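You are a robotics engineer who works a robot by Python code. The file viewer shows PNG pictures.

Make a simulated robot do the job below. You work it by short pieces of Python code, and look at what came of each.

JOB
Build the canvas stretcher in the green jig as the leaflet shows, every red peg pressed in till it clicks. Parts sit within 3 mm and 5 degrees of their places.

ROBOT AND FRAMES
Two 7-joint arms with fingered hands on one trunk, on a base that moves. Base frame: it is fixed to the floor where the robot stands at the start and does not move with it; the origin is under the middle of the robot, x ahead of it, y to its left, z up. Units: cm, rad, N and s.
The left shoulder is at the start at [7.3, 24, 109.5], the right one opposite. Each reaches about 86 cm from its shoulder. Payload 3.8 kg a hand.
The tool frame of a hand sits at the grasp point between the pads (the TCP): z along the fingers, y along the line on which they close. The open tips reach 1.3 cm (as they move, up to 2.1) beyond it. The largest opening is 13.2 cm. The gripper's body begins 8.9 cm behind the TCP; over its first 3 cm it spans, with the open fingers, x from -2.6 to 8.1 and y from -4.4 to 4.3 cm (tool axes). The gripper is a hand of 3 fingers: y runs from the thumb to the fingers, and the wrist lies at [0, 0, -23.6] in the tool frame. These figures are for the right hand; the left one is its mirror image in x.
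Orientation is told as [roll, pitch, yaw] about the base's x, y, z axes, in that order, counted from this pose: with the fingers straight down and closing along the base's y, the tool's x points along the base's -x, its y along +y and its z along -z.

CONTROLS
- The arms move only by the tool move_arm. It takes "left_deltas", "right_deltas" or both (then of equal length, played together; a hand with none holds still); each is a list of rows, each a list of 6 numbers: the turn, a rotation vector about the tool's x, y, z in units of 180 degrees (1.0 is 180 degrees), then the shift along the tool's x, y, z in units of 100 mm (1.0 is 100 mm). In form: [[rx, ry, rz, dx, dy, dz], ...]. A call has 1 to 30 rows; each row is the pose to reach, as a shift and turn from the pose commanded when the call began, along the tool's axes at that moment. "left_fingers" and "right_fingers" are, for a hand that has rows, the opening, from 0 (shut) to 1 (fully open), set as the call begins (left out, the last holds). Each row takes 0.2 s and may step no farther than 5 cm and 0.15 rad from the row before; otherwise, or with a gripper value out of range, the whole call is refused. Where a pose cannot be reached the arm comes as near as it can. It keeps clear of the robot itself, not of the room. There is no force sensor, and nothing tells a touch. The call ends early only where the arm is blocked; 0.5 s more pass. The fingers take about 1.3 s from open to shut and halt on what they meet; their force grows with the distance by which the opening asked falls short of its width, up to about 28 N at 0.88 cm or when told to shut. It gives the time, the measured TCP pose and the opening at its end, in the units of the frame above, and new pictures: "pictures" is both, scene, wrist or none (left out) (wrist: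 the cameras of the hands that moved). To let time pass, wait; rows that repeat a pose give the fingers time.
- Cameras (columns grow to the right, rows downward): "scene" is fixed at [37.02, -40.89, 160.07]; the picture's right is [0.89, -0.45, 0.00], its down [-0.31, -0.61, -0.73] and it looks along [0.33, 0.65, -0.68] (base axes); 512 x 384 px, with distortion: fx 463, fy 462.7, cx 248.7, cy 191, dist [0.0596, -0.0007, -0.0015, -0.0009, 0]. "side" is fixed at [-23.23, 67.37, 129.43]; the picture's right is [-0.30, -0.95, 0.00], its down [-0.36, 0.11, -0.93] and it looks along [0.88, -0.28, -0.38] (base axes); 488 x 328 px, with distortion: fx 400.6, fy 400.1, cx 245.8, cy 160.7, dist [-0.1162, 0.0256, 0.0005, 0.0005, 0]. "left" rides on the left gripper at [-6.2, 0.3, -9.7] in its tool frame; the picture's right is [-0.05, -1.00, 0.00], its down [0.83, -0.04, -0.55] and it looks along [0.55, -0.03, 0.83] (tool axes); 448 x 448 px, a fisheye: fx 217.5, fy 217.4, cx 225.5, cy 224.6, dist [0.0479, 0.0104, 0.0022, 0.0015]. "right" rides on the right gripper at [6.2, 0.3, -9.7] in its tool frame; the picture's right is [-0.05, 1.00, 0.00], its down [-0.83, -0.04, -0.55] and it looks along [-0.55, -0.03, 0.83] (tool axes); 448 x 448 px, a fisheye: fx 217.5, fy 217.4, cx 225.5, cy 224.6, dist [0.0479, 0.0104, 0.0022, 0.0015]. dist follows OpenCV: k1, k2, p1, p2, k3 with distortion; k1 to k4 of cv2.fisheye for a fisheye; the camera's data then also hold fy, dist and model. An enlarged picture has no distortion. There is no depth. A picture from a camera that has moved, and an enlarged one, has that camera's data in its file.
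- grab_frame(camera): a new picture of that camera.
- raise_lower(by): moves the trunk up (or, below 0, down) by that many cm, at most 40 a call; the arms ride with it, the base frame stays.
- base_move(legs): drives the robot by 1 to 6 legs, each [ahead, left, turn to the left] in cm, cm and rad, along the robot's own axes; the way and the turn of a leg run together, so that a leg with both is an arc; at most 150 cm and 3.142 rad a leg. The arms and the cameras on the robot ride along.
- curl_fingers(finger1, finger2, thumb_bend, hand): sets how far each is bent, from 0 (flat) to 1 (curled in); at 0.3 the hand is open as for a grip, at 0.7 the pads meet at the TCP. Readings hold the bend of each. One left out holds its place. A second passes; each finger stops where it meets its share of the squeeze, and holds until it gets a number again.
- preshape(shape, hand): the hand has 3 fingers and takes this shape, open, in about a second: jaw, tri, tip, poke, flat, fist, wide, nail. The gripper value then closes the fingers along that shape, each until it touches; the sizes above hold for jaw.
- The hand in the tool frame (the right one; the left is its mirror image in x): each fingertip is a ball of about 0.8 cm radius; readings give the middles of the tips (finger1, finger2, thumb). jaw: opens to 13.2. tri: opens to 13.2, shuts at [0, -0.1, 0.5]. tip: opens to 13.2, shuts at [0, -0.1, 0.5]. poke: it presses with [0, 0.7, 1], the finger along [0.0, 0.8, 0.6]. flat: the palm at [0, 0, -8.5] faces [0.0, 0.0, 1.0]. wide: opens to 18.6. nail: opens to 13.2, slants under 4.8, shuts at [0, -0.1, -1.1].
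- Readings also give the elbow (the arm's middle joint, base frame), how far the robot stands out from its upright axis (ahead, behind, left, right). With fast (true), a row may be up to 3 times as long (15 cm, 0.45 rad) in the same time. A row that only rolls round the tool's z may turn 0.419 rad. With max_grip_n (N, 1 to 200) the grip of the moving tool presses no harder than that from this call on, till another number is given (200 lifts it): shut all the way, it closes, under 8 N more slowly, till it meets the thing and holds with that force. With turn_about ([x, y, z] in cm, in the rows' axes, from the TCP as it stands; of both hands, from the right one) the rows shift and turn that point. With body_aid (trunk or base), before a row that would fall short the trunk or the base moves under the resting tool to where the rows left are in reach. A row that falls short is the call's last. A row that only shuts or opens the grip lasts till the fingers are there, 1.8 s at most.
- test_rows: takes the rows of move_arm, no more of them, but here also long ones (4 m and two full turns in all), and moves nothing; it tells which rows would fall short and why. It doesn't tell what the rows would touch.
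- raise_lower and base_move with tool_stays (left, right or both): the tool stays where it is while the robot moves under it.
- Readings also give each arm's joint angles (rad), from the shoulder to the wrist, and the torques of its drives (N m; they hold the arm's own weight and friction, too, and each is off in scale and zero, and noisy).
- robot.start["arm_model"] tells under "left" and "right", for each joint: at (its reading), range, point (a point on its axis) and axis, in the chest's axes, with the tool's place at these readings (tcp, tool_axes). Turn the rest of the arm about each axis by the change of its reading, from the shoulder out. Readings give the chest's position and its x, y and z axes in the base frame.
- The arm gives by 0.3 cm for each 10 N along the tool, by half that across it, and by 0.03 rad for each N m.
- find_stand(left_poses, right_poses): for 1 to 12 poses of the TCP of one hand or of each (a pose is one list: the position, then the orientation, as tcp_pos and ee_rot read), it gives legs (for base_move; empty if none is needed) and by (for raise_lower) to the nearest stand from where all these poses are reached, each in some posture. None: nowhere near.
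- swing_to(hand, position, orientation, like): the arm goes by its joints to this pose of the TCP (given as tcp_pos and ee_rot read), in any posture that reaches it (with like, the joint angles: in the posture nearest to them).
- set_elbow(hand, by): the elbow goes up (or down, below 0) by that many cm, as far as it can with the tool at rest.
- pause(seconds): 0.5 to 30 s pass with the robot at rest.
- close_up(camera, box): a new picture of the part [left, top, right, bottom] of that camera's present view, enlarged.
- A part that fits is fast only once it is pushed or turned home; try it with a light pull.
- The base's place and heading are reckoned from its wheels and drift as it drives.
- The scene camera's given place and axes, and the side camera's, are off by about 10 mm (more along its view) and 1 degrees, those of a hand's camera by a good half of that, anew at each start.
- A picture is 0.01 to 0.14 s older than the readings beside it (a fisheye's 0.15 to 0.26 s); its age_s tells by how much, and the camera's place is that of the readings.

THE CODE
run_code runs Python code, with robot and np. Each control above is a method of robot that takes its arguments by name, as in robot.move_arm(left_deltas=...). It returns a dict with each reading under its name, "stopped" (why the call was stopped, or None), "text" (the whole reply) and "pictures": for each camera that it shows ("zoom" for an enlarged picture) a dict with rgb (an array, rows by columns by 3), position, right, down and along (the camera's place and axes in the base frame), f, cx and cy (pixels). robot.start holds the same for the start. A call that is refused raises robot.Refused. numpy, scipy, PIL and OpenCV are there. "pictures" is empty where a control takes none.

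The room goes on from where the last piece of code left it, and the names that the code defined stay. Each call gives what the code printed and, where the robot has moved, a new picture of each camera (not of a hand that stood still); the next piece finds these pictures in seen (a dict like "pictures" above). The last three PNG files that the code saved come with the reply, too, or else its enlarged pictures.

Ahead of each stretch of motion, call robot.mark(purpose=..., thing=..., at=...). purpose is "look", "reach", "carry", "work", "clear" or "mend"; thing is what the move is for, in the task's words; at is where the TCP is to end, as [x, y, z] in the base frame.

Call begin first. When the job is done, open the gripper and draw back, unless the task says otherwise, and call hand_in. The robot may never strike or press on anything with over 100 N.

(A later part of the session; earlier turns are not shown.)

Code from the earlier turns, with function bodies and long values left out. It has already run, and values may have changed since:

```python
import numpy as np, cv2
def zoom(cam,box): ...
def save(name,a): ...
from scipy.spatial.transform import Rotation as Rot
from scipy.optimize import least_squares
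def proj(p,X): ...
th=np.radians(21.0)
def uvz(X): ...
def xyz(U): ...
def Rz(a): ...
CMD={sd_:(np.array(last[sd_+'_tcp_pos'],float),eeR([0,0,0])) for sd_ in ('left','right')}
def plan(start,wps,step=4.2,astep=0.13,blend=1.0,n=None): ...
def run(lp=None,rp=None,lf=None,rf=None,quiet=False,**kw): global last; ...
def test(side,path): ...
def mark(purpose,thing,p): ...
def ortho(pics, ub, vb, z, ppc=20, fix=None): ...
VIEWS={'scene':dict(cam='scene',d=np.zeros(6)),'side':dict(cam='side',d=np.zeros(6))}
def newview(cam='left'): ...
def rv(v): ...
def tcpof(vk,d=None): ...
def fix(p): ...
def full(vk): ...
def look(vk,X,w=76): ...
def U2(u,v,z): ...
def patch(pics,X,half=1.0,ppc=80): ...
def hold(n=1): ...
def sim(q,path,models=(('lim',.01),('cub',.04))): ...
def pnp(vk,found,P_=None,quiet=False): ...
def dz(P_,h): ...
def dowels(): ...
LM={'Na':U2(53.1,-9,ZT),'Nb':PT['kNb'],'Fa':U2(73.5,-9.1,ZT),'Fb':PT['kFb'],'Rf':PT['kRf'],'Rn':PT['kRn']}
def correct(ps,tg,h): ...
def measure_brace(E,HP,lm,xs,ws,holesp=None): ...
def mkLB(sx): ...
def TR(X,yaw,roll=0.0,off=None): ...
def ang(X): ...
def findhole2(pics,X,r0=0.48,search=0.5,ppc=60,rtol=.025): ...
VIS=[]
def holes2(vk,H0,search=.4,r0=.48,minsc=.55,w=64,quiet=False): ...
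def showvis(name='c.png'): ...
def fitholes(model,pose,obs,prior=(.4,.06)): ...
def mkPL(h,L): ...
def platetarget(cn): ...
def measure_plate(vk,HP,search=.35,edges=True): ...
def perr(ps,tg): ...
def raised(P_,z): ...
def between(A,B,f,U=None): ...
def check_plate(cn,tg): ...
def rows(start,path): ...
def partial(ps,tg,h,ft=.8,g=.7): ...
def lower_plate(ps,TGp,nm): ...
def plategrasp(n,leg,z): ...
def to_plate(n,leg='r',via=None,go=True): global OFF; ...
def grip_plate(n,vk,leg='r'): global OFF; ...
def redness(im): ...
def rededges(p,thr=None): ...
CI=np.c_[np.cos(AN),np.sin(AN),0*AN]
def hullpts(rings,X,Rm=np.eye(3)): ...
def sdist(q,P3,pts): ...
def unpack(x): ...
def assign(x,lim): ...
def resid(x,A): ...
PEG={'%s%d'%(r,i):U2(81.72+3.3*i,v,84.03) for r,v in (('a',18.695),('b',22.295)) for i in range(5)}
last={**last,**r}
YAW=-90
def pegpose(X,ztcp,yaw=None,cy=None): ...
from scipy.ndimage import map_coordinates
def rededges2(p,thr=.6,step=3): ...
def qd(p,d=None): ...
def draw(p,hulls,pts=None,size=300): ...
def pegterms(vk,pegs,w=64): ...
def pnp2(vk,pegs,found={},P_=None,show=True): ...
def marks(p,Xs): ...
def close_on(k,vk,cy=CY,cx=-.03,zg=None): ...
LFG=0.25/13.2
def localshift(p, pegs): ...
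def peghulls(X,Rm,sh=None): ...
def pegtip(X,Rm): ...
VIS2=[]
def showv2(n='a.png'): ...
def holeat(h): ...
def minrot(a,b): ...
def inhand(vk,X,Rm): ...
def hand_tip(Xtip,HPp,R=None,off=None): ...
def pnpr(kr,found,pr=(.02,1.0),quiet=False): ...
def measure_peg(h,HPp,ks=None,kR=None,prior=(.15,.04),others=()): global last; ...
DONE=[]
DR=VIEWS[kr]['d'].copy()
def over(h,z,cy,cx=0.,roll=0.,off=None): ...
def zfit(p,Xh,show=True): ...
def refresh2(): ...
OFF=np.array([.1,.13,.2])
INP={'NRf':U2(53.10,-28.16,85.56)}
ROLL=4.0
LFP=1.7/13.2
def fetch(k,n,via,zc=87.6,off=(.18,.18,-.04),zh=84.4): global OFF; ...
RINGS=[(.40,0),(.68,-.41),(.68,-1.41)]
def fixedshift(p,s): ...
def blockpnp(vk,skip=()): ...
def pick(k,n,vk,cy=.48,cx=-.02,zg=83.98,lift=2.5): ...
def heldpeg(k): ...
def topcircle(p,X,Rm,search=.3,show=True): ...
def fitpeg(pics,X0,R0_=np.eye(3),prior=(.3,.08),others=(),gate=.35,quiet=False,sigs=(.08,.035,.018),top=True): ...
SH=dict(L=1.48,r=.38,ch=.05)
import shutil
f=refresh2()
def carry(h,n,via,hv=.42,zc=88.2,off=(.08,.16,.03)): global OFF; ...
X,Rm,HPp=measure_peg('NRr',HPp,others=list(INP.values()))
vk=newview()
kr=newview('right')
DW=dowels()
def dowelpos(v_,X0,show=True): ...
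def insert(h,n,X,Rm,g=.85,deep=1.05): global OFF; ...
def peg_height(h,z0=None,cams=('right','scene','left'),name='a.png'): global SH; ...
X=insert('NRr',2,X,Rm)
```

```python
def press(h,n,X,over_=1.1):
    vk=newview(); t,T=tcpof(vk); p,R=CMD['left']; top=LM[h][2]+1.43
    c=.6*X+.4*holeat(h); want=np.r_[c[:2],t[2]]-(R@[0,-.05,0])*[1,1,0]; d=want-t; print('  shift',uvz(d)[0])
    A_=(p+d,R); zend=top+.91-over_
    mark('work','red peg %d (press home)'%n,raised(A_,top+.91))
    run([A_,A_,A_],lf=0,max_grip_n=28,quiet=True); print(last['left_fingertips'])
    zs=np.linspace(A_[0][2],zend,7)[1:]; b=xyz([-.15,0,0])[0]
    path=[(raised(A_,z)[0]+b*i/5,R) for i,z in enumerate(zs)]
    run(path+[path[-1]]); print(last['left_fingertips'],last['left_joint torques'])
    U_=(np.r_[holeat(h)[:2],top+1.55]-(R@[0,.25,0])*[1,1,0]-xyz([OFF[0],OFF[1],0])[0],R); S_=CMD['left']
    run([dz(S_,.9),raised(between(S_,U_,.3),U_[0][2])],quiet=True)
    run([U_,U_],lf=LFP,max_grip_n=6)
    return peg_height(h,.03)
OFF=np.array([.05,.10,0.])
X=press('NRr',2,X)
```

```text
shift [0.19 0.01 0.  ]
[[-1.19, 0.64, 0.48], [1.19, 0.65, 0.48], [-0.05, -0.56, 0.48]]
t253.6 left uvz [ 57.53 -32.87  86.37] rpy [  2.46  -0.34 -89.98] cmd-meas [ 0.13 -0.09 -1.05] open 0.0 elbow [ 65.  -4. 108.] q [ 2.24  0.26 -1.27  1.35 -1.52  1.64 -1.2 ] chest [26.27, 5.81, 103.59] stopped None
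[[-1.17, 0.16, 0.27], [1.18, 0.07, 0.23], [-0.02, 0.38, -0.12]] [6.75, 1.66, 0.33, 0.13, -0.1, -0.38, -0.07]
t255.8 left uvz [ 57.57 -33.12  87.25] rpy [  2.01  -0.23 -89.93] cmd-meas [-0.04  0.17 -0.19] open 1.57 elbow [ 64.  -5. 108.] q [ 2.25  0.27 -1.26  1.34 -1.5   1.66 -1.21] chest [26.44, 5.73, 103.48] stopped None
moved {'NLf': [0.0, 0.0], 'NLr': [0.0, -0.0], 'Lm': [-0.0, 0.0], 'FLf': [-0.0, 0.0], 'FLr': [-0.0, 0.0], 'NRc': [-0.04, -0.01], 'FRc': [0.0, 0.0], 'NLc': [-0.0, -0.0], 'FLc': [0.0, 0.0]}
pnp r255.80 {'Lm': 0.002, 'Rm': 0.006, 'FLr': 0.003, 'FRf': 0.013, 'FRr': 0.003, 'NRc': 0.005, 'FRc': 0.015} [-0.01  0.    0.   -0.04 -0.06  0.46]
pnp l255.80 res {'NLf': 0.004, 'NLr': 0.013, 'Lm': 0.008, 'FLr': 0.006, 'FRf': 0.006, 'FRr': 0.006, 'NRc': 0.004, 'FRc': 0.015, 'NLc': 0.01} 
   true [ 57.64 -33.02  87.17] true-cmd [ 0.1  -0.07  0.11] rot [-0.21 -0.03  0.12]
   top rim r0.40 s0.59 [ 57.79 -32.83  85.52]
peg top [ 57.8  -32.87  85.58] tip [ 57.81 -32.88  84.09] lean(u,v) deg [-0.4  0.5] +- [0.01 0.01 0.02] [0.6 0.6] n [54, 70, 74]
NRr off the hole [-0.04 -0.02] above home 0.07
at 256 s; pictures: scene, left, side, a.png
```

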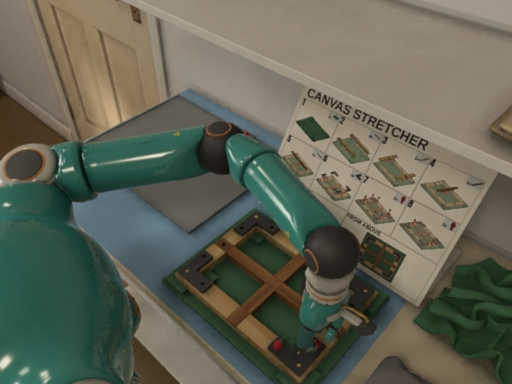

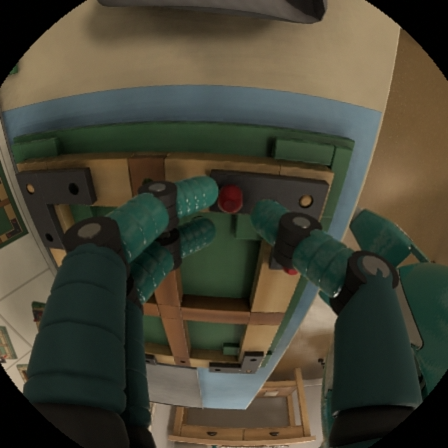

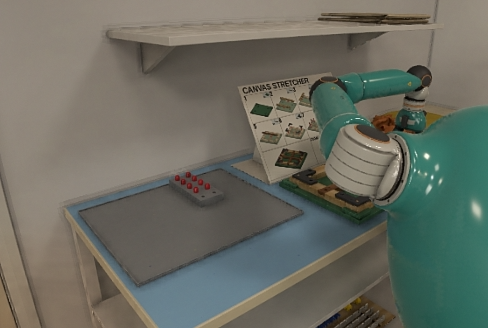

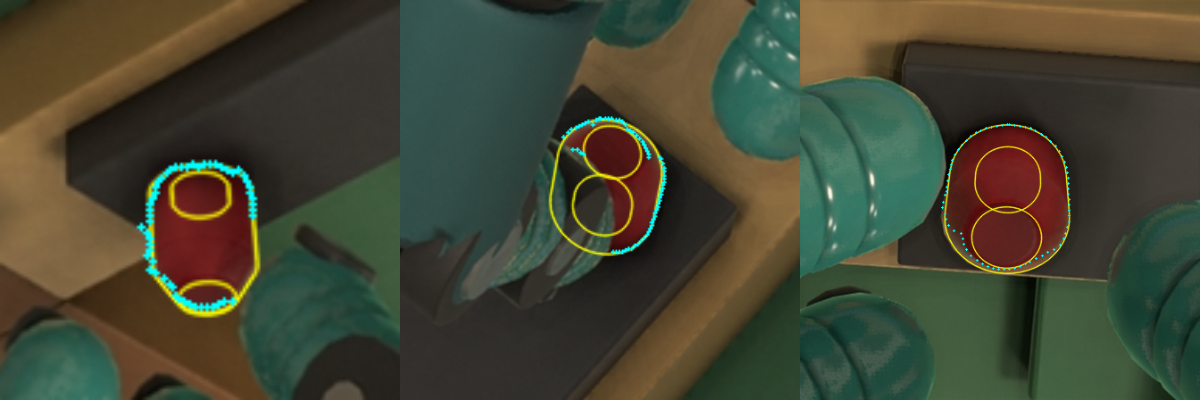

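```python
def pull(h,n,X,up=.4):
    vk=newview(); t,T=tcpof(vk); p,R=CMD['left']; off=t-p
    G_=(np.r_[X[:2],X[2]-.05]-(R@[0,.3,0])*[1,1,0]-np.r_[off[:2],.15],R)
    mark('work','red peg %d (light pull)'%n,G_)
    run(plan(CMD['left'],[G_],n=3),quiet=True)
    run(hold(3),lf=LFG,max_grip_n=6); print(last['left_fingertips'])
    def shots():
        kr=newview('right'); VIEWS[kr]['d']=DR.copy(); vk=newview()
        return [look('scene',X-[0,0,1.4],w=60),look(vk,X-[0,0,1.4],w=150)]
    a=shots(); z0=last['left_tcp_pos'][2]
    run([dz(G_,up*.6),dz(G_,up)]); b=shots(); print('hand rose %.2f'%(last['left_tcp_pos'][2]-z0))
    run([dz(G_,up*.3),dz(G_,-.05)],quiet=True)
    ims=[]
    for x,y in zip(a,b):
        ga,gb=[np.clip((cv2.cvtColor(i['rgb'],cv2.COLOR_RGB2GRAY).astype(float)/255)**.6*300,0,255).astype(np.uint8) for i in (x,y)]
        im=np.dstack([ga,gb,gb]); ims.append(cv2.resize(im,(int(520*im.shape[1]/im.shape[0]),520)))
    save('b.png',np.hstack(ims)); DONE.append(h); INP[h]=X
pull('NRr',2,X)
```

```text
t258.0 left uvz [ 57.32 -32.73  85.47] rpy [  1.95  -0.23 -89.93] cmd-meas [ 0.08 -0.08 -0.09] open 0.53 elbow [ 65.  -4. 107.] q [ 2.22  0.27 -1.27  1.37 -1.52  1.63 -1.19] chest [26.42, 5.73, 103.48] stopped None
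[[-1.18, 1.34, 0.43], [1.22, 0.7, 0.49], [-0.01, -1.0, 0.41]]
t258.7 left uvz [ 57.29 -32.74  85.79] rpy [  2.06  -0.17 -89.98] cmd-meas [ 0.1  -0.07 -0.01] open 0.53 elbow [ 65.  -4. 108.] q [ 2.22  0.27 -1.27  1.36 -1.52  1.64 -1.2 ] chest [26.44, 5.73, 103.48] stopped None
hand rose 0.32
at 260 s; pictures: scene, left, side, b.png
```

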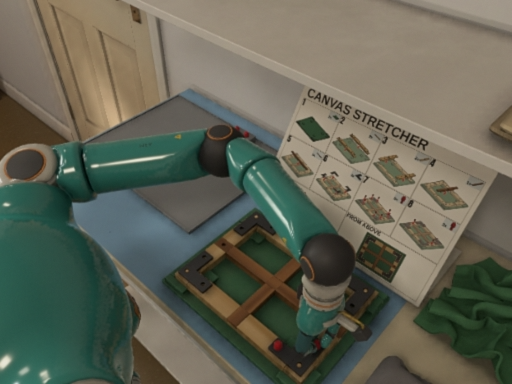

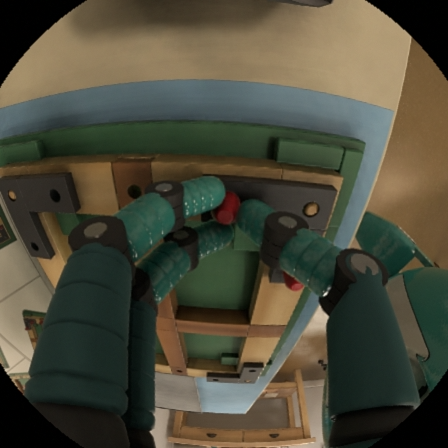

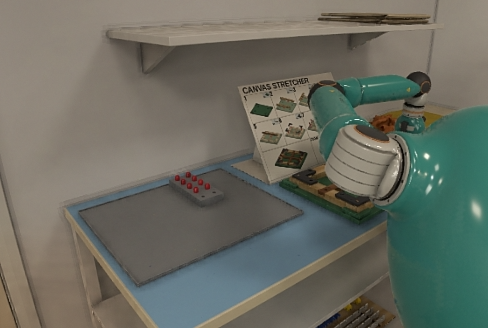

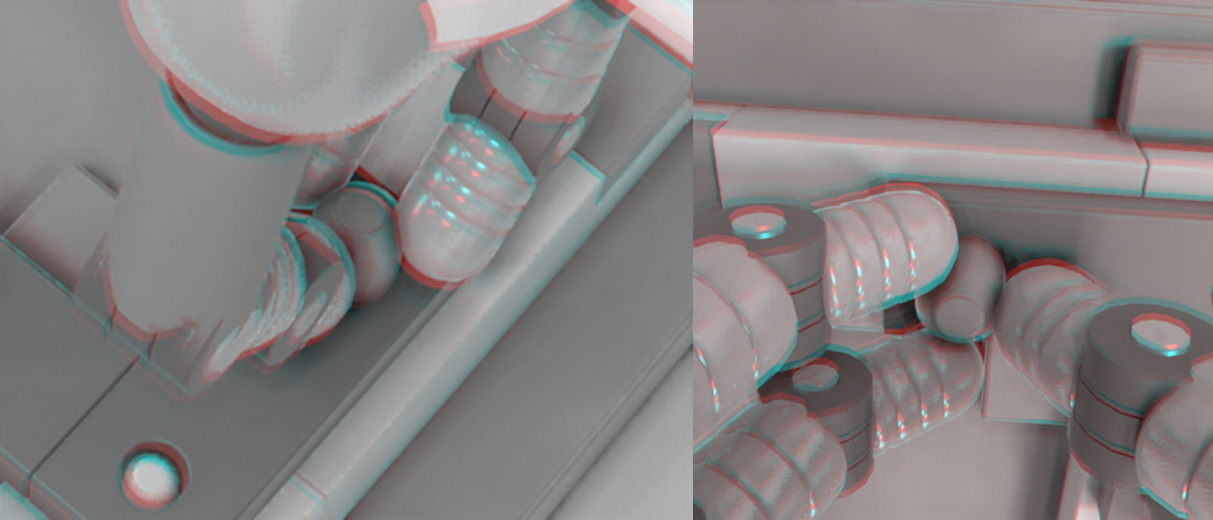

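```python
def get(k,n,via,prev,**kw):
    fetch(k,n,via,**kw)
    INP[prev]=peg_height(prev,.03,cams=('right','scene'),name='c.png')
    vk=newview(); VIS.clear(); blockpnp(vk); t,T=tcpof(vk); e=T.T@(PEG[k]-t); print('peg in tool',e)
    if abs(e[0])>.3 or abs(e[1]-.3)>.3 or abs(e[2]-.37)>.3: raise RuntimeError('off')
    H_=pick(k,n,vk); shutil.copy('a.png','b.png')
    if not(.15<H_[0][1]<.75 and -.45<H_[0][2]<.2 and abs(H_[0][0])<.3): raise RuntimeError('odd hold')
    return H_
HPp=get('a1',3,[(64,-14),(76,9)],'NRr')
```

```text
cub min dist 11.3 at row 13/20 elbow [ 63.  38. 111.] end elbow [ 61.  39. 110.] q [ 1.79  1.72 -1.25  1.78 -1.43  1.44 -2.27]
every row is in reach
left 20
t265.1 left uvz [84.57 18.67 84.29] rpy [  3.72  -0.17 -90.04] cmd-meas [-0.03 -0.16  0.13] open 1.76 elbow [ 61.  40. 110.] q [ 1.75  1.71 -1.21  1.77 -1.43  1.45 -2.28] chest [26.44, 5.73, 103.45] stopped None
moved {'NLf': [-0.0, -0.01], 'NLr': [0.01, -0.02], 'Lm': [-0.0, -0.01], 'Rm': [0.04, -0.01], 'FLf': [0.0, -0.0], 'FLr': [-0.0, -0.0], 'FRf': [0.05, -0.02], 'FRr': [0.04, -0.0], 'NRc': [-0.02, -0.08], 'FRc': [0.05, -0.01], 'NLc': [-0.0, -0.02], 'FLc': [-0.0, -0.0]}
pnp r265.10 {'Lm': 0.002, 'Rm': 0.006, 'FLf': 0.007, 'FLr': 0.007, 'FRf': 0.005, 'FRr': 0.003, 'NRc': 0.008, 'FRc': 0.009} [-0.01 -0.    0.   -0.05 -0.05  0.44]
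peg top [ 57.85 -32.93  85.53] tip [ 57.84 -32.92  84.04] lean(u,v) deg [ 0.2 -0.3] +- [0.02 0.02 0.02] [0.9 0.8] n [58, 114]
NRr off the hole [ 0.02 -0.08] above home 0.02
pnp l265.10 {'a1': (180, 0.007), 'a3': (132, 0.013), 'a4': (115, 0.008), 'b1': (174, 0.009), 'b2': (18, 0.286)} 
   true [84.65 18.75 84.3 ] true-cmd [ 0.1   0.23 -0.12] rot [-0.07  0.19  0.07] +- [0.01 0.01 0.01]
peg in tool [-0.05  0.36  0.29]
  shift [-0.1  -0.03 -0.32]
t267.5 left uvz [84.44 18.62 84.17] rpy [  3.72  -0.17 -90.04] cmd-meas [ 0.02 -0.13 -0.07] open 0.5 elbow [ 61.  40. 110.] q [ 1.74  1.72 -1.21  1.78 -1.44  1.44 -2.27] chest [26.43, 5.72, 103.45] stopped None
[[-1.15, 1.1, 0.54], [1.13, 1.12, 0.43], [0.0, -1.01, 0.39]]
t268.7 left uvz [84.39 18.63 86.65] rpy [  3.72  -0.17 -89.93] cmd-meas [ 0.06 -0.14 -0.05] open 0.51 elbow [ 61.  39. 110.] q [ 1.77  1.72 -1.18  1.77 -1.41  1.51 -2.28] chest [26.44, 5.73, 103.45] stopped None
[[-1.15, 1.1, 0.54], [1.13, 1.12, 0.43], [0.0, -1.01, 0.39]]
pnp l268.70 {'a2': (90, 0.016), 'a3': (140, 0.007), 'a4': (116, 0.006), 'b1': (129, 0.008), 'b4': (26, 0.035)} 
   true [84.54 18.69 86.34] true-cmd [ 0.08  0.2  -0.26] rot [-0.09  0.13  0.11] +- [0.01 0.01 0.01]
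   top rim r0.38 s0.57 [84.84 18.68 86.42]
peg top [84.85 18.63 86.5 ] tip [85.21 18.65 83.65] lean(u,v) deg [-7.3 -0.3] +- [0.01 0.01 0.01] [0.4 0.4] n [39, 40, 48]
in hand [-0.06  0.32 -0.14] [-0.04  0.49  2.73]
at 269 s; pictures: scene, left, side, c.png, a.png, b.png
```

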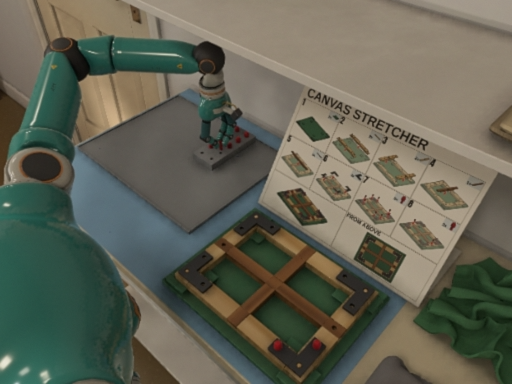

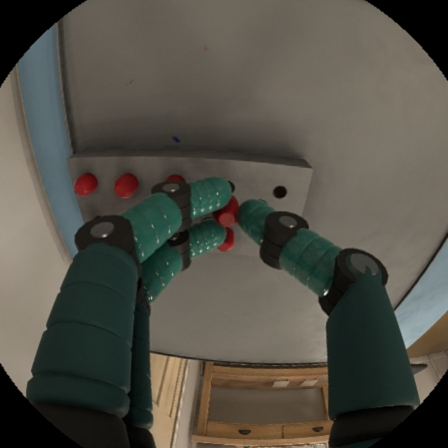

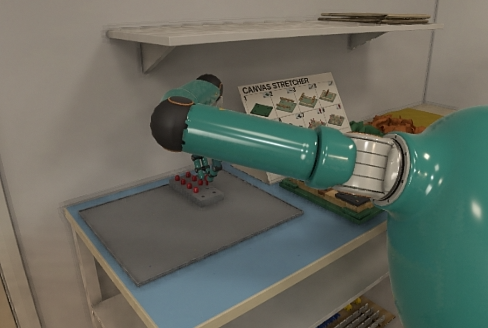

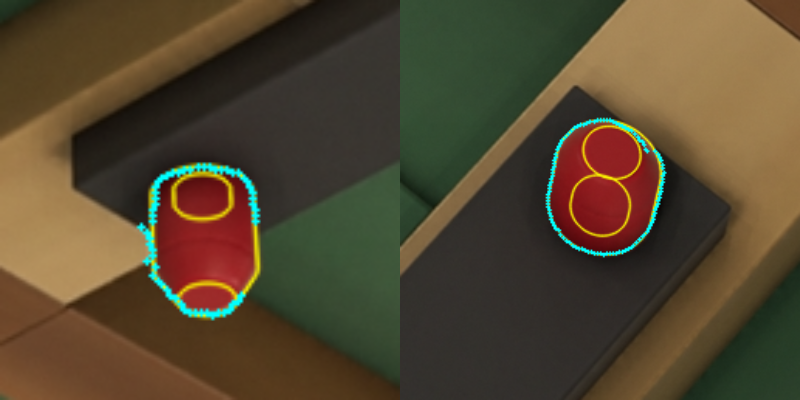

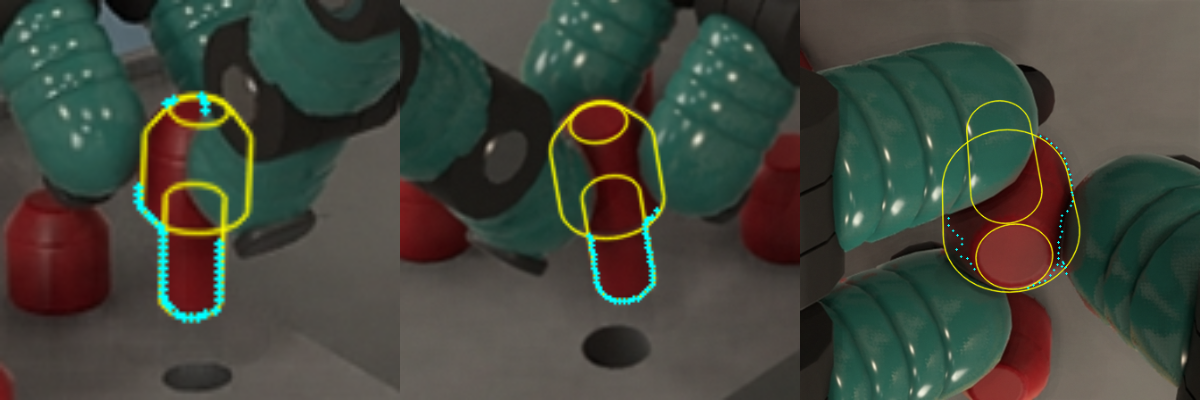

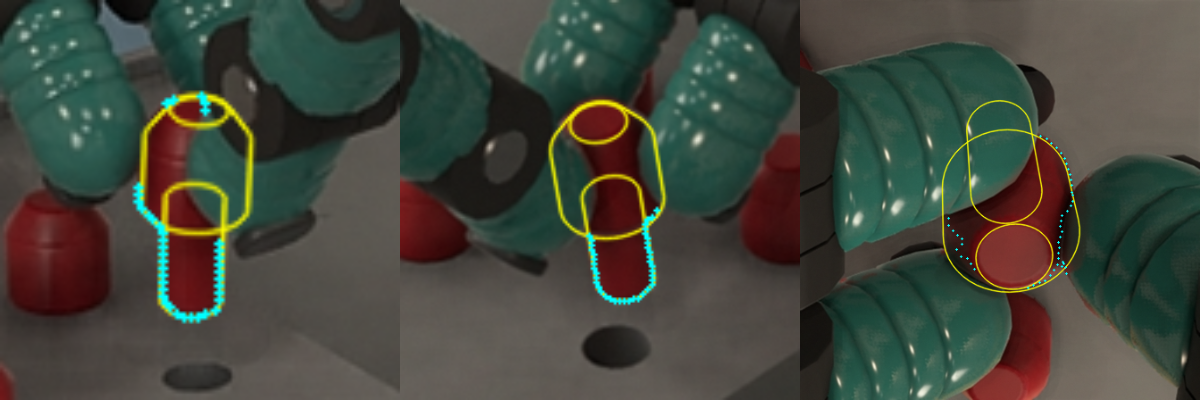

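```python
DIFF={'NRf':(0,0),'NRr':(0,0),'FRf':(-.01,-.03),'FRr':(0,-.08),'FLf':(.07,.03),'FLr':(.07,.03),'NLf':(0,-.09),'NLr':(-.01,-.07),'Lm':(0,0),'Rm':(0,0)}
def holeat(h): return LM[h]+.4*xyz([*DIFF[h],0])[0]
ROLL=2.5; pick.__defaults__=(.39,-.02,83.98,2.5)
carry('FRf',3,[(77,10),(70,-12)],off=(.1,.1,-.04))
X,Rm,HPp=measure_peg('FRf',HPp,others=list(INP.values()))
```

```text
cub min dist 10.3 at row 6/18 elbow [ 70.  26. 109.] end elbow [ 65.  -3. 109.] q [ 2.25  0.3  -1.32  0.95 -1.39  1.63 -1.63]
every row is in reach
left 18 [ 68.41 -32.95  87.29]
t272.3 left uvz [ 68.3  -32.73  87.36] rpy [ -3.38  -0.69 -89.81] cmd-meas [ 0.11 -0.22 -0.07] open 0.5 elbow [ 65.  -3. 108.] q [ 2.2   0.3  -1.24  0.97 -1.48  1.67 -1.61] chest [26.36, 5.75, 103.79] stopped None
[[-1.15, 1.1, 0.54], [1.13, 1.12, 0.43], [0.0, -1.01, 0.39]]
pnp l272.30 res {'NLf': 0.006, 'NLr': 0.021, 'Lm': 0.006, 'Rm': 0.016, 'FLf': 0.004, 'FLr': 0.01, 'NRc': 0.012, 'FRc': 0.025, 'NLc': 0.007, 'FLc': 0.015} 
   true [ 68.44 -32.78  87.37] true-cmd [0.03 0.17 0.08] rot [-0.22  0.02  0.21]
pnp r272.30 {'Lm': 0.01, 'Rm': 0.008, 'FLf': 0.016, 'FLr': 0.0, 'NRc': 0.005, 'FRc': 0.013} [-0.01  0.    0.   -0.03 -0.07  0.49]
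   top rim r0.38 s0.58 [ 68.83 -32.87  87.49]
peg top [ 68.81 -32.77  87.31] tip [ 68.73 -32.91  84.44] lean(u,v) deg [1.7 2.8] +- [0.01 0.01 0.02] [0.5 0.5] n [42, 42, 52]
tip-hole [-0.11 -0.    0.36] above home 1.84 in hand [0.01 0.38 0.03] [-0.1   0.47  2.91]
at 272 s; pictures: scene, left, side, a.png
```

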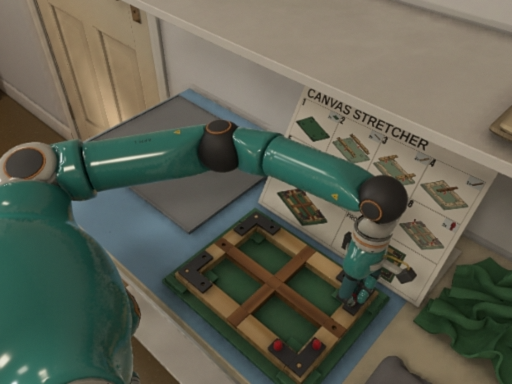

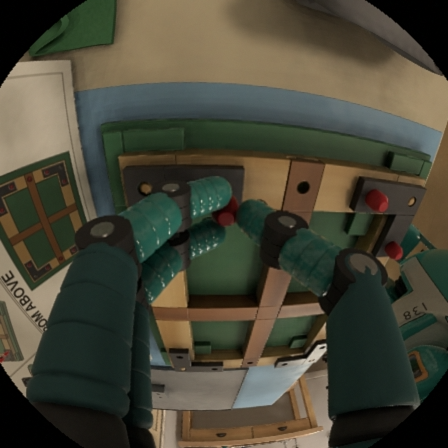

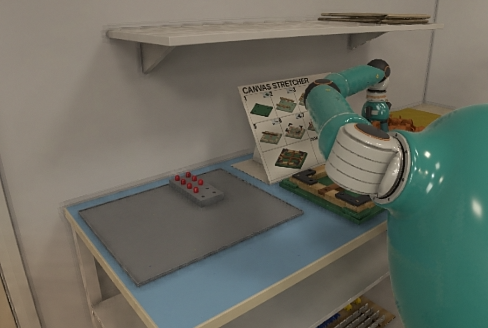

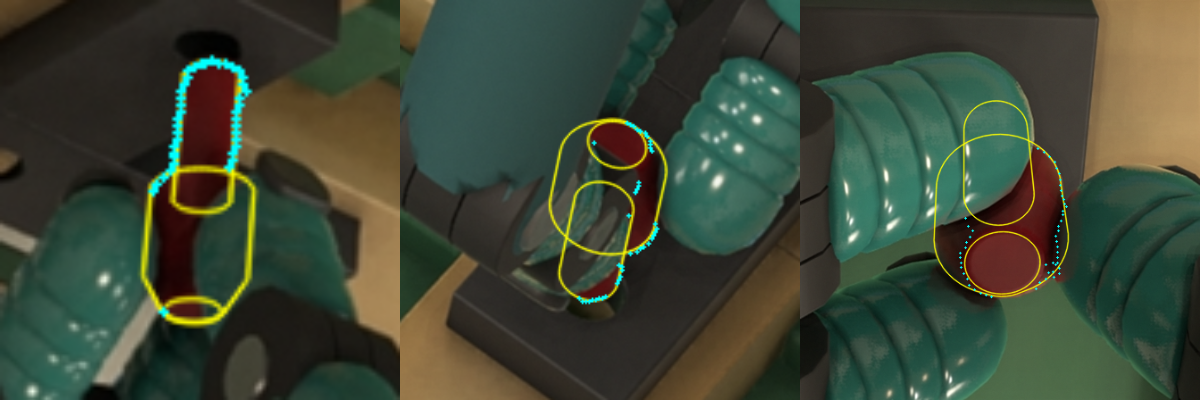

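```python
def seat(h,n,X,Rm):
    global OFF
    X=insert(h,n,X,Rm); shutil.copy('a.png','c.png'); up=X[2]-1.43-LM[h][2]
    if up>.61 or np.linalg.norm((X-holeat(h))[:2])>.25: raise RuntimeError('not in')
    OFF=np.array([.06,.08,0.]); X=press(h,n,X); up=X[2]-1.43-LM[h][2]
    if up>.12: raise RuntimeError('not home')
    return X
def pull(h,n,X,up=.4):
    vk=newview(); t,T=tcpof(vk); p,R=CMD['left']; off=.5*(t-p)+.5*xyz([.06,.1,0])[0]
    G_=(np.r_[X[:2],X[2]-.07]-(R@[0,.3,0])*[1,1,0]-np.r_[off[:2],.15],R)
    mark('work','red peg %d (light pull)'%n,G_)
    run(plan(CMD['left'],[G_],n=3),quiet=True)
    run(hold(3),lf=LFG,max_grip_n=6); print(last['left_fingertips'])
    u=proj(full('scene'),X-[0,0,1.4])[0]; box=[u[0]-34,u[1]-25.5,u[0]+34,u[1]+25.5]
    shots=lambda:[zoom('scene',box),zoom('left',[130,110,330,310])]
    a=shots(); z0=last['left_tcp_pos'][2]
    run([dz(G_,up*.6),dz(G_,up)]); b=shots(); print('hand rose %.2f'%(last['left_tcp_pos'][2]-z0))
    run([dz(G_,up*.3),dz(G_,-.05)],quiet=True)
    ims=[]
    for x,y in zip(a,b):
        ga,gb=[np.clip((cv2.cvtColor(i['rgb'],cv2.COLOR_RGB2GRAY).astype(float)/255)**.6*300,0,255).astype(np.uint8) for i in (x,y)]
        im=np.dstack([ga,gb,gb]); ims.append(cv2.resize(im,(int(520*im.shape[1]/im.shape[0]),520)))
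    save('b.png',np.hstack(ims)); DONE.append(h); INP[h]=X
X=seat('FRf',3,X,Rm); pull('FRf',3,X)
```

```text
correct [0.09 0.   0.  ] down 1.54
t274.0 left uvz [ 68.41 -33.02  86.1 ] rpy [ -2.12   1.66 -89.81] cmd-meas [ 0.02 -0.04 -0.35] open 0.54 elbow [ 65.  -4. 108.] q [ 2.21  0.25 -1.26  0.91 -1.5   1.68 -1.63] chest [26.34, 5.77, 103.79] stopped None
[[-1.16, 0.92, 0.49], [1.17, 1.09, 0.41], [0.0, -1.01, 0.39]]
t275.1 left uvz [ 68.72 -33.05  87.88] rpy [  2.01  -0.17 -89.81] cmd-meas [-0.01 -0.03 -0.35] open 1.65 elbow [ 65.  -3. 109.] q [ 2.23  0.29 -1.27  1.02 -1.53  1.66 -1.56] chest [26.36, 5.77, 103.79] stopped None
moved {'NLf': [0.0, 0.0], 'NLr': [0.0, 0.0], 'Lm': [0.0, -0.0], 'Rm': [-0.02, -0.0], 'FLf': [0.0, 0.0], 'FLr': [0.0, 0.0], 'NRc': [-0.0, 0.0], 'NLc': [-0.0, 0.0], 'FLc': [0.0, 0.0]}
pnp r275.10 {'Lm': 0.005, 'Rm': 0.005, 'FLf': 0.009, 'FLr': 0.002, 'NRc': 0.003, 'FRc': 0.007} [-0.01  0.    0.   -0.07 -0.07  0.46]
pnp l275.10 res {'NLf': 0.012, 'NLr': 0.012, 'Lm': 0.006, 'Rm': 0.002, 'FLf': 0.012, 'FLr': 0.002, 'NRc': 0.008, 'NLc': 0.005, 'FLc': 0.009} 
   true [ 68.77 -33.    87.6 ] true-cmd [0.06 0.08 0.06] rot [ 0.17  0.95 -0.02]
   top rim r0.37 s0.58 [ 68.84 -32.8   85.94]
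peg top [ 68.84 -32.93  86.13] tip [ 68.84 -33.02  84.22] lean(u,v) deg [0.1 2.5] +- [0.01 0.01 0.01] [0.6 0.6] n [56, 75, 67]
FRf off the hole [ 0.   -0.02] above home 0.62
Traceback (most recent call last):
  File "code163", line 24, in <module>
    X=seat('FRf',3,X,Rm); pull('FRf',3,X)
  File "code163", line 4, in seat
    if up>.61 or np.linalg.norm((X-holeat(h))[:2])>.25: raise RuntimeError('not in')
                                                        ^^^^^^^^^^^^^^^^^^^^^^^^^^^^
RuntimeError: not in
at 275 s; pictures: scene, left, side, a.png, c.png
```

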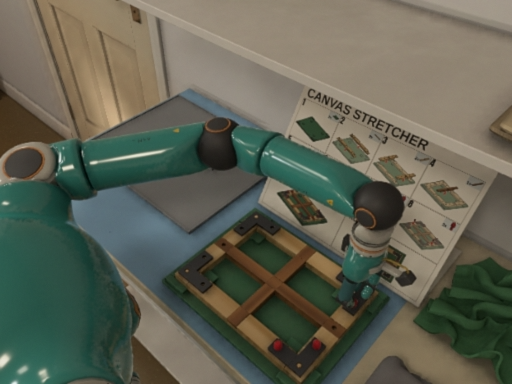

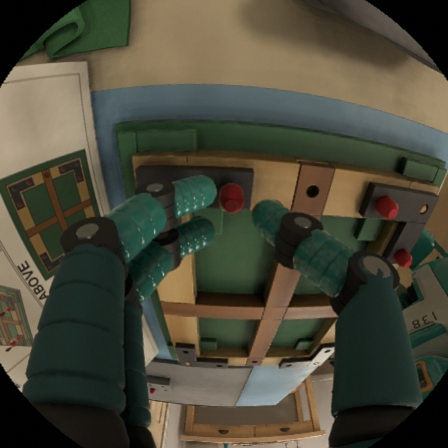

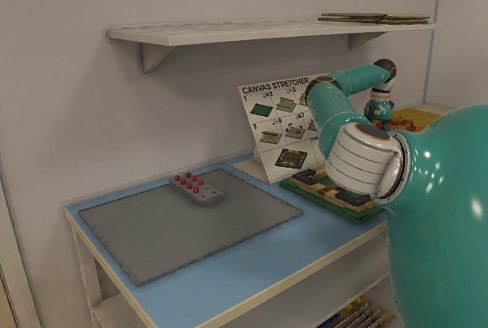

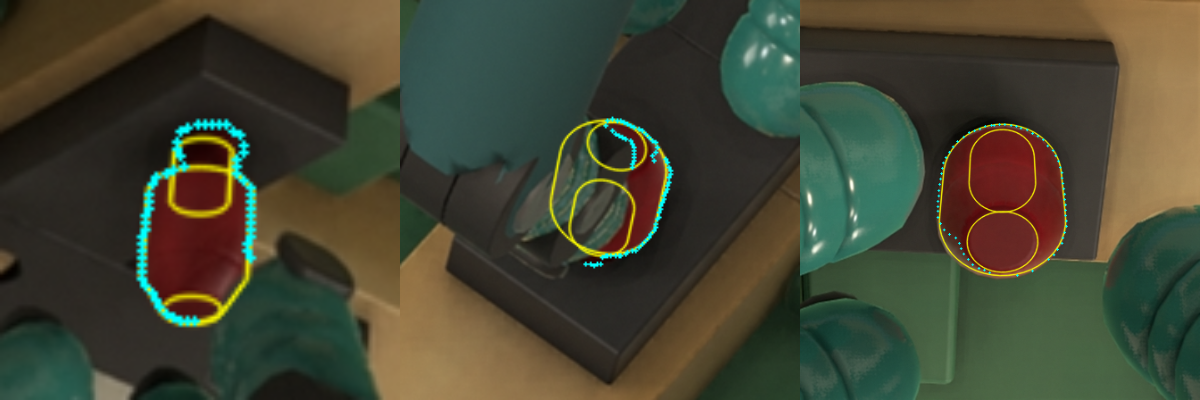

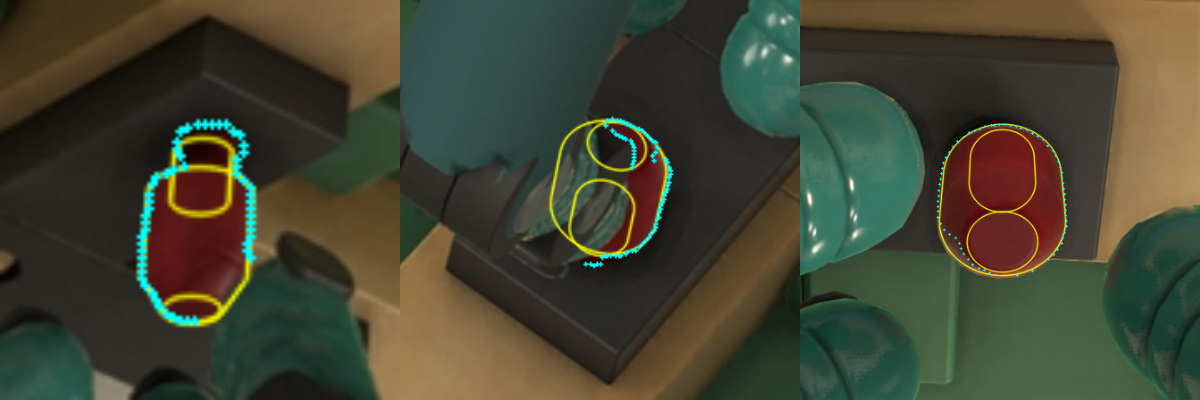

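```python
vk=newview(); VIEWS[vk]['d']=np.zeros(6); VIS.clear()
fl=holes2(vk,{k:LM[k] for k in ['NLf','NLr','Lm','Rm','FLf','FLr','NRc']},.45,.47,.66,quiet=True); pnp(vk,fl,LM)
kr=newview('right'); fr=holes2(kr,{k:LM[k] for k in ['Lm','Rm','FLf','FLr','NRc']},.45,.47,.66,w=76,quiet=True); pnpr(kr,fr,pr=(.003,.15))
VIS.clear()
for v_,w in ((vk,64),(kr,76),('scene',64)): holes2(v_,{k:LM[k] for k in ['FRc','FRr']},.3,.47,.5,w=w)
showvis()
keep=SH; SH=dict(L=.62,r=.38,ch=.01); X0=X.copy()
X,Rm=fitpeg([look(kr,X0-[0,0,.7],w=76),look('scene',X0-[0,0,.7],w=60),look(vk,X0-[0,0,.7],w=76)],X0,prior=(.3,.04),others=list(INP.values())); SH=keep; showv2()
print(uvz(pegtip(X,Rm)))
```

```text
pnp l275.10 res {'NLf': 0.013, 'NLr': 0.013, 'Lm': 0.007, 'Rm': 0.0, 'FLf': 0.018, 'FLr': 0.005, 'NRc': 0.007} 
   true [ 68.77 -33.    87.6 ] true-cmd [0.06 0.08 0.07] rot [ 0.17  0.92 -0.01]
pnp r275.10 {'Lm': 0.002, 'Rm': 0.006, 'FLf': 0.009, 'FLr': 0.005, 'NRc': 0.005} [-0.01  0.    0.   -0.07 -0.07  0.45]
l275.10 FRc [ 73.7  -32.69  84.08] d [0.14 0.16] r0.478 e0.012 s0.35 BAD
l275.10 FRr [ 73.14 -27.85  84.08] d [-0.37  0.3 ] r0.441 e0.011 s0.30 BAD
r275.10 FRc [ 73.55 -32.82  84.08] d [-0.    0.03] r0.435 e0.005 s0.63 
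r275.10 FRr [ 73.18 -27.75  84.08] d [-0.32  0.4 ] r0.496 e0.009 s0.20 BAD
scene FRc [ 73.48 -33.22  84.08] d [-0.07 -0.37] r0.510 e0.009 s0.26 BAD
scene FRr [ 73.48 -28.08  84.08] d [-0.03  0.07] r0.429 e0.004 s0.36 BAD
   top rim r0.38 s0.38 [ 69.   -32.94  87.31]
peg top [ 68.82 -33.    86.15] tip [ 68.85 -33.01  84.13] lean(u,v) deg [-1.   0.1] +- [0.02 0.02 0.02] [1.8 1.3] n [15, 37, 106]
[[ 68.87 -33.01  83.27]]
at 275 s; pictures: c.png, a.png
```

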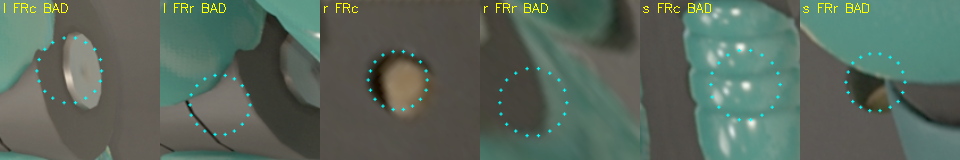

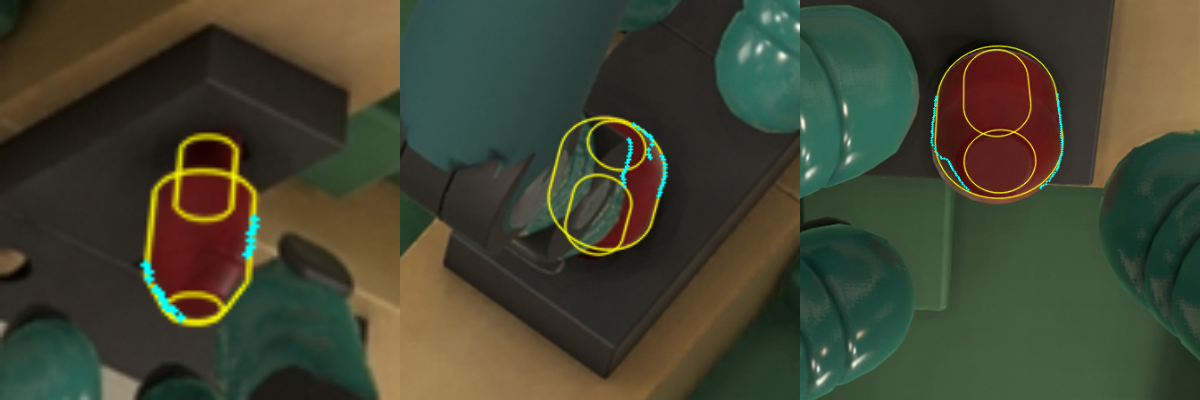

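```python
keep=SH; SH=dict(L=.62,r=.38,ch=.01); X0=U2(68.84,-32.93,86.13)
pr_=look(kr,X0-[0,0,.7],w=76)
X,Rm=fitpeg([pr_,look('scene',X0-[0,0,.7],w=60),look(vk,X0-[0,0,.7],w=76)],X0,prior=(.3,.04),others=list(INP.values())); SH=keep
print(uvz(pegtip(X,Rm)))
im=np.clip((pr_['rgb']/255.)**.55*290,0,255).astype(np.uint8); q=fix(pr_); u=proj(q,LM['FRf']+[0,0,.4])[0].astype(int); big=cv2.resize(im[u[1]-40:u[1]+40,u[0]-40:u[0]+40],(400,400),interpolation=cv2.INTER_CUBIC)
for x in proj(q,LM['FRf']+CI[::2]*.46): cv2.circle(big,tuple(((x-u+40.5)*5).astype(int)),1,(0,255,255),-1)
VIS2.append(big); showv2()
zl=look(vk,LM['FRf']+[0,0,0],w=110); a=ortho([zl],(66.8,71),(-35,-31),84.08,120,fix); a=np.clip((a/255.)**.6*290,0,255).astype(np.uint8)
c=uvz(LM['FRf'])[0]
for vv in (c[1]+1.3,c[1]-1.3): cv2.line(a,(int((-31-vv)*120),0),(int((-31-vv)*120),500),(0,255,255),1)
cv2.line(a,(0,int((71-(c[0]-1.3))*120)),(480,int((71-(c[0]-1.3))*120)),(0,255,255),1); save('b.png',a)
```

```text
top rim r0.39 s0.58 [ 68.86 -32.91  86.13]
peg top [ 68.86 -32.92  86.11] tip [ 68.83 -33.03  84.09] lean(u,v) deg [1.  3.1] +- [0.01 0.01 0.01] [0.7 0.6] n [56, 74, 65]
[[ 68.81 -33.07  83.24]]
at 275 s; pictures: a.png, b.png
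```

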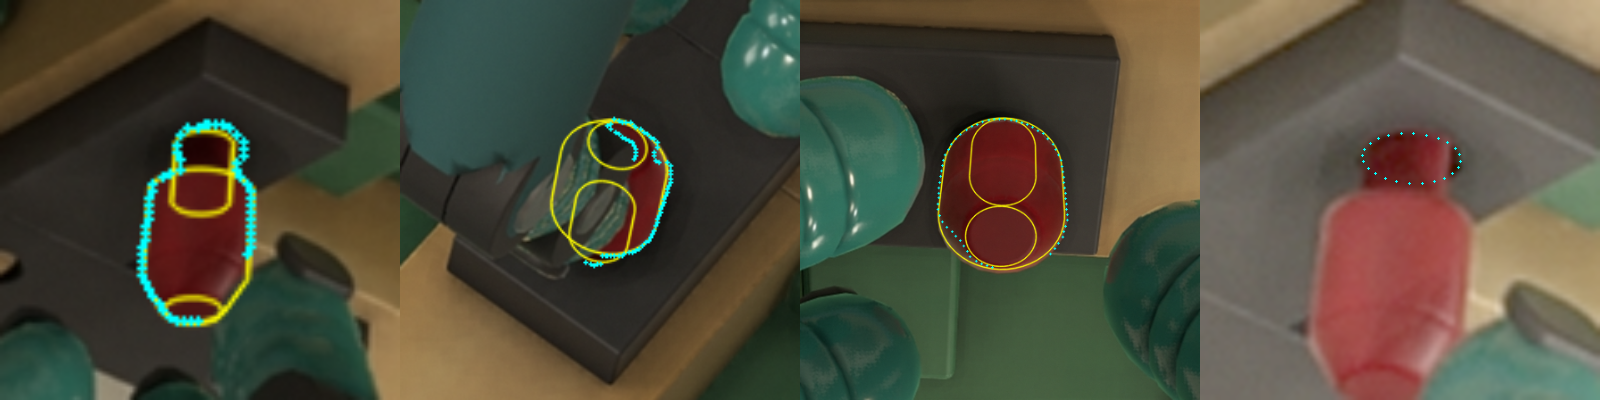

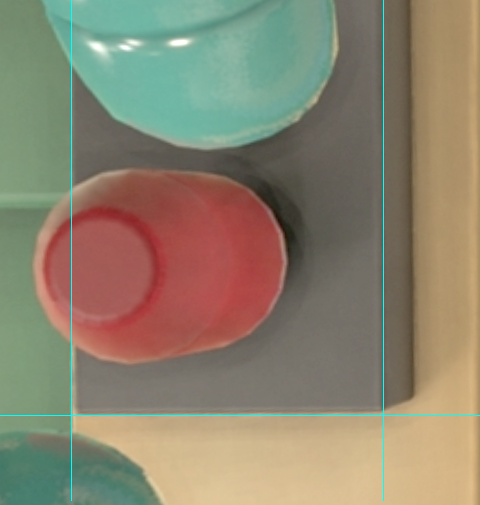

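```python
OFF=np.array([.06,.08,0.]); X=press('FRf',3,X); up=X[2]-1.43-LM['FRf'][2]
if up<.12: pull('FRf',3,X)
```

```text
shift [0.13 0.09 0.  ]
[[-1.24, 0.51, 0.46], [1.18, 0.48, 0.48], [0.02, -0.39, 0.41]]
t277.7 left uvz [ 68.61 -32.92  86.36] rpy [  2.29  -0.4  -89.75] cmd-meas [ 0.08 -0.07 -1.04] open 0.01 elbow [ 65.  -3. 108.] q [ 2.21  0.29 -1.28  1.03 -1.55  1.64 -1.56] chest [26.25, 5.87, 103.83] stopped None
[[-1.28, 0.13, 0.36], [1.24, 0.15, 0.33], [0.05, 0.3, -0.13]] [8.51, 1.7, 1.26, 0.98, 0.17, -0.5, 0.0]
t279.7 left uvz [ 68.57 -32.95  87.2 ] rpy [  2.01  -0.11 -89.75] cmd-meas [-0.04 -0.04 -0.14] open 1.49 elbow [ 65.  -3. 108.] q [ 2.22  0.29 -1.27  1.02 -1.54  1.65 -1.56] chest [26.43, 5.76, 103.76] stopped None
moved {'NLf': [-0.0, 0.0], 'NLr': [0.0, -0.0], 'Lm': [0.0, 0.0], 'Rm': [0.01, 0.0], 'FLf': [0.0, 0.0], 'FLr': [-0.0, 0.0], 'NRc': [0.0, 0.0], 'NLc': [-0.0, -0.0], 'FLc': [-0.0, -0.0]}
pnp r279.70 {'Lm': 0.005, 'Rm': 0.005, 'FLf': 0.001, 'FLr': 0.003, 'NRc': 0.007} [-0.01  0.    0.   -0.07 -0.04  0.5 ]
pnp l279.70 res {'NLf': 0.008, 'NLr': 0.018, 'Lm': 0.007, 'Rm': 0.009, 'FLf': 0.007, 'FLr': 0.012, 'NRc': 0.003, 'NLc': 0.005, 'FLc': 0.014} 
   true [ 68.67 -33.02  87.11] true-cmd [ 0.14 -0.03  0.06] rot [-0.17 -0.    0.28]
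   top rim r0.40 s0.57 [ 68.9  -32.88  85.52]
peg top [ 68.88 -32.91  85.52] tip [ 68.85 -32.96  84.03] lean(u,v) deg [1.2 2.2] +- [0.01 0.01 0.01] [0.6 0.6] n [49, 70, 61]
FRf off the hole [0.05 0.  ] above home 0.01
t281.9 left uvz [ 68.57 -32.96  85.43] rpy [  2.06  -0.17 -89.81] cmd-meas [-0.09  0.02 -0.13] open 0.36 elbow [ 65.  -3. 107.] q [ 2.19  0.29 -1.29  1.05 -1.55  1.62 -1.55] chest [26.41, 5.76, 103.76] stopped None
[[-1.19, 0.93, 0.59], [1.22, 1.04, 0.5], [-0.06, -1.12, 0.39]]
t282.7 left uvz [ 68.63 -32.97  85.63] rpy [  2.06  -0.17 -89.75] cmd-meas [-0.15  0.03  0.07] open 0.32 elbow [ 65.  -3. 107.] q [ 2.2   0.29 -1.28  1.04 -1.55  1.63 -1.55] chest [26.43, 5.76, 103.76] stopped None
hand rose 0.20
at 283 s; pictures: scene, left, side, a.png, b.png
```

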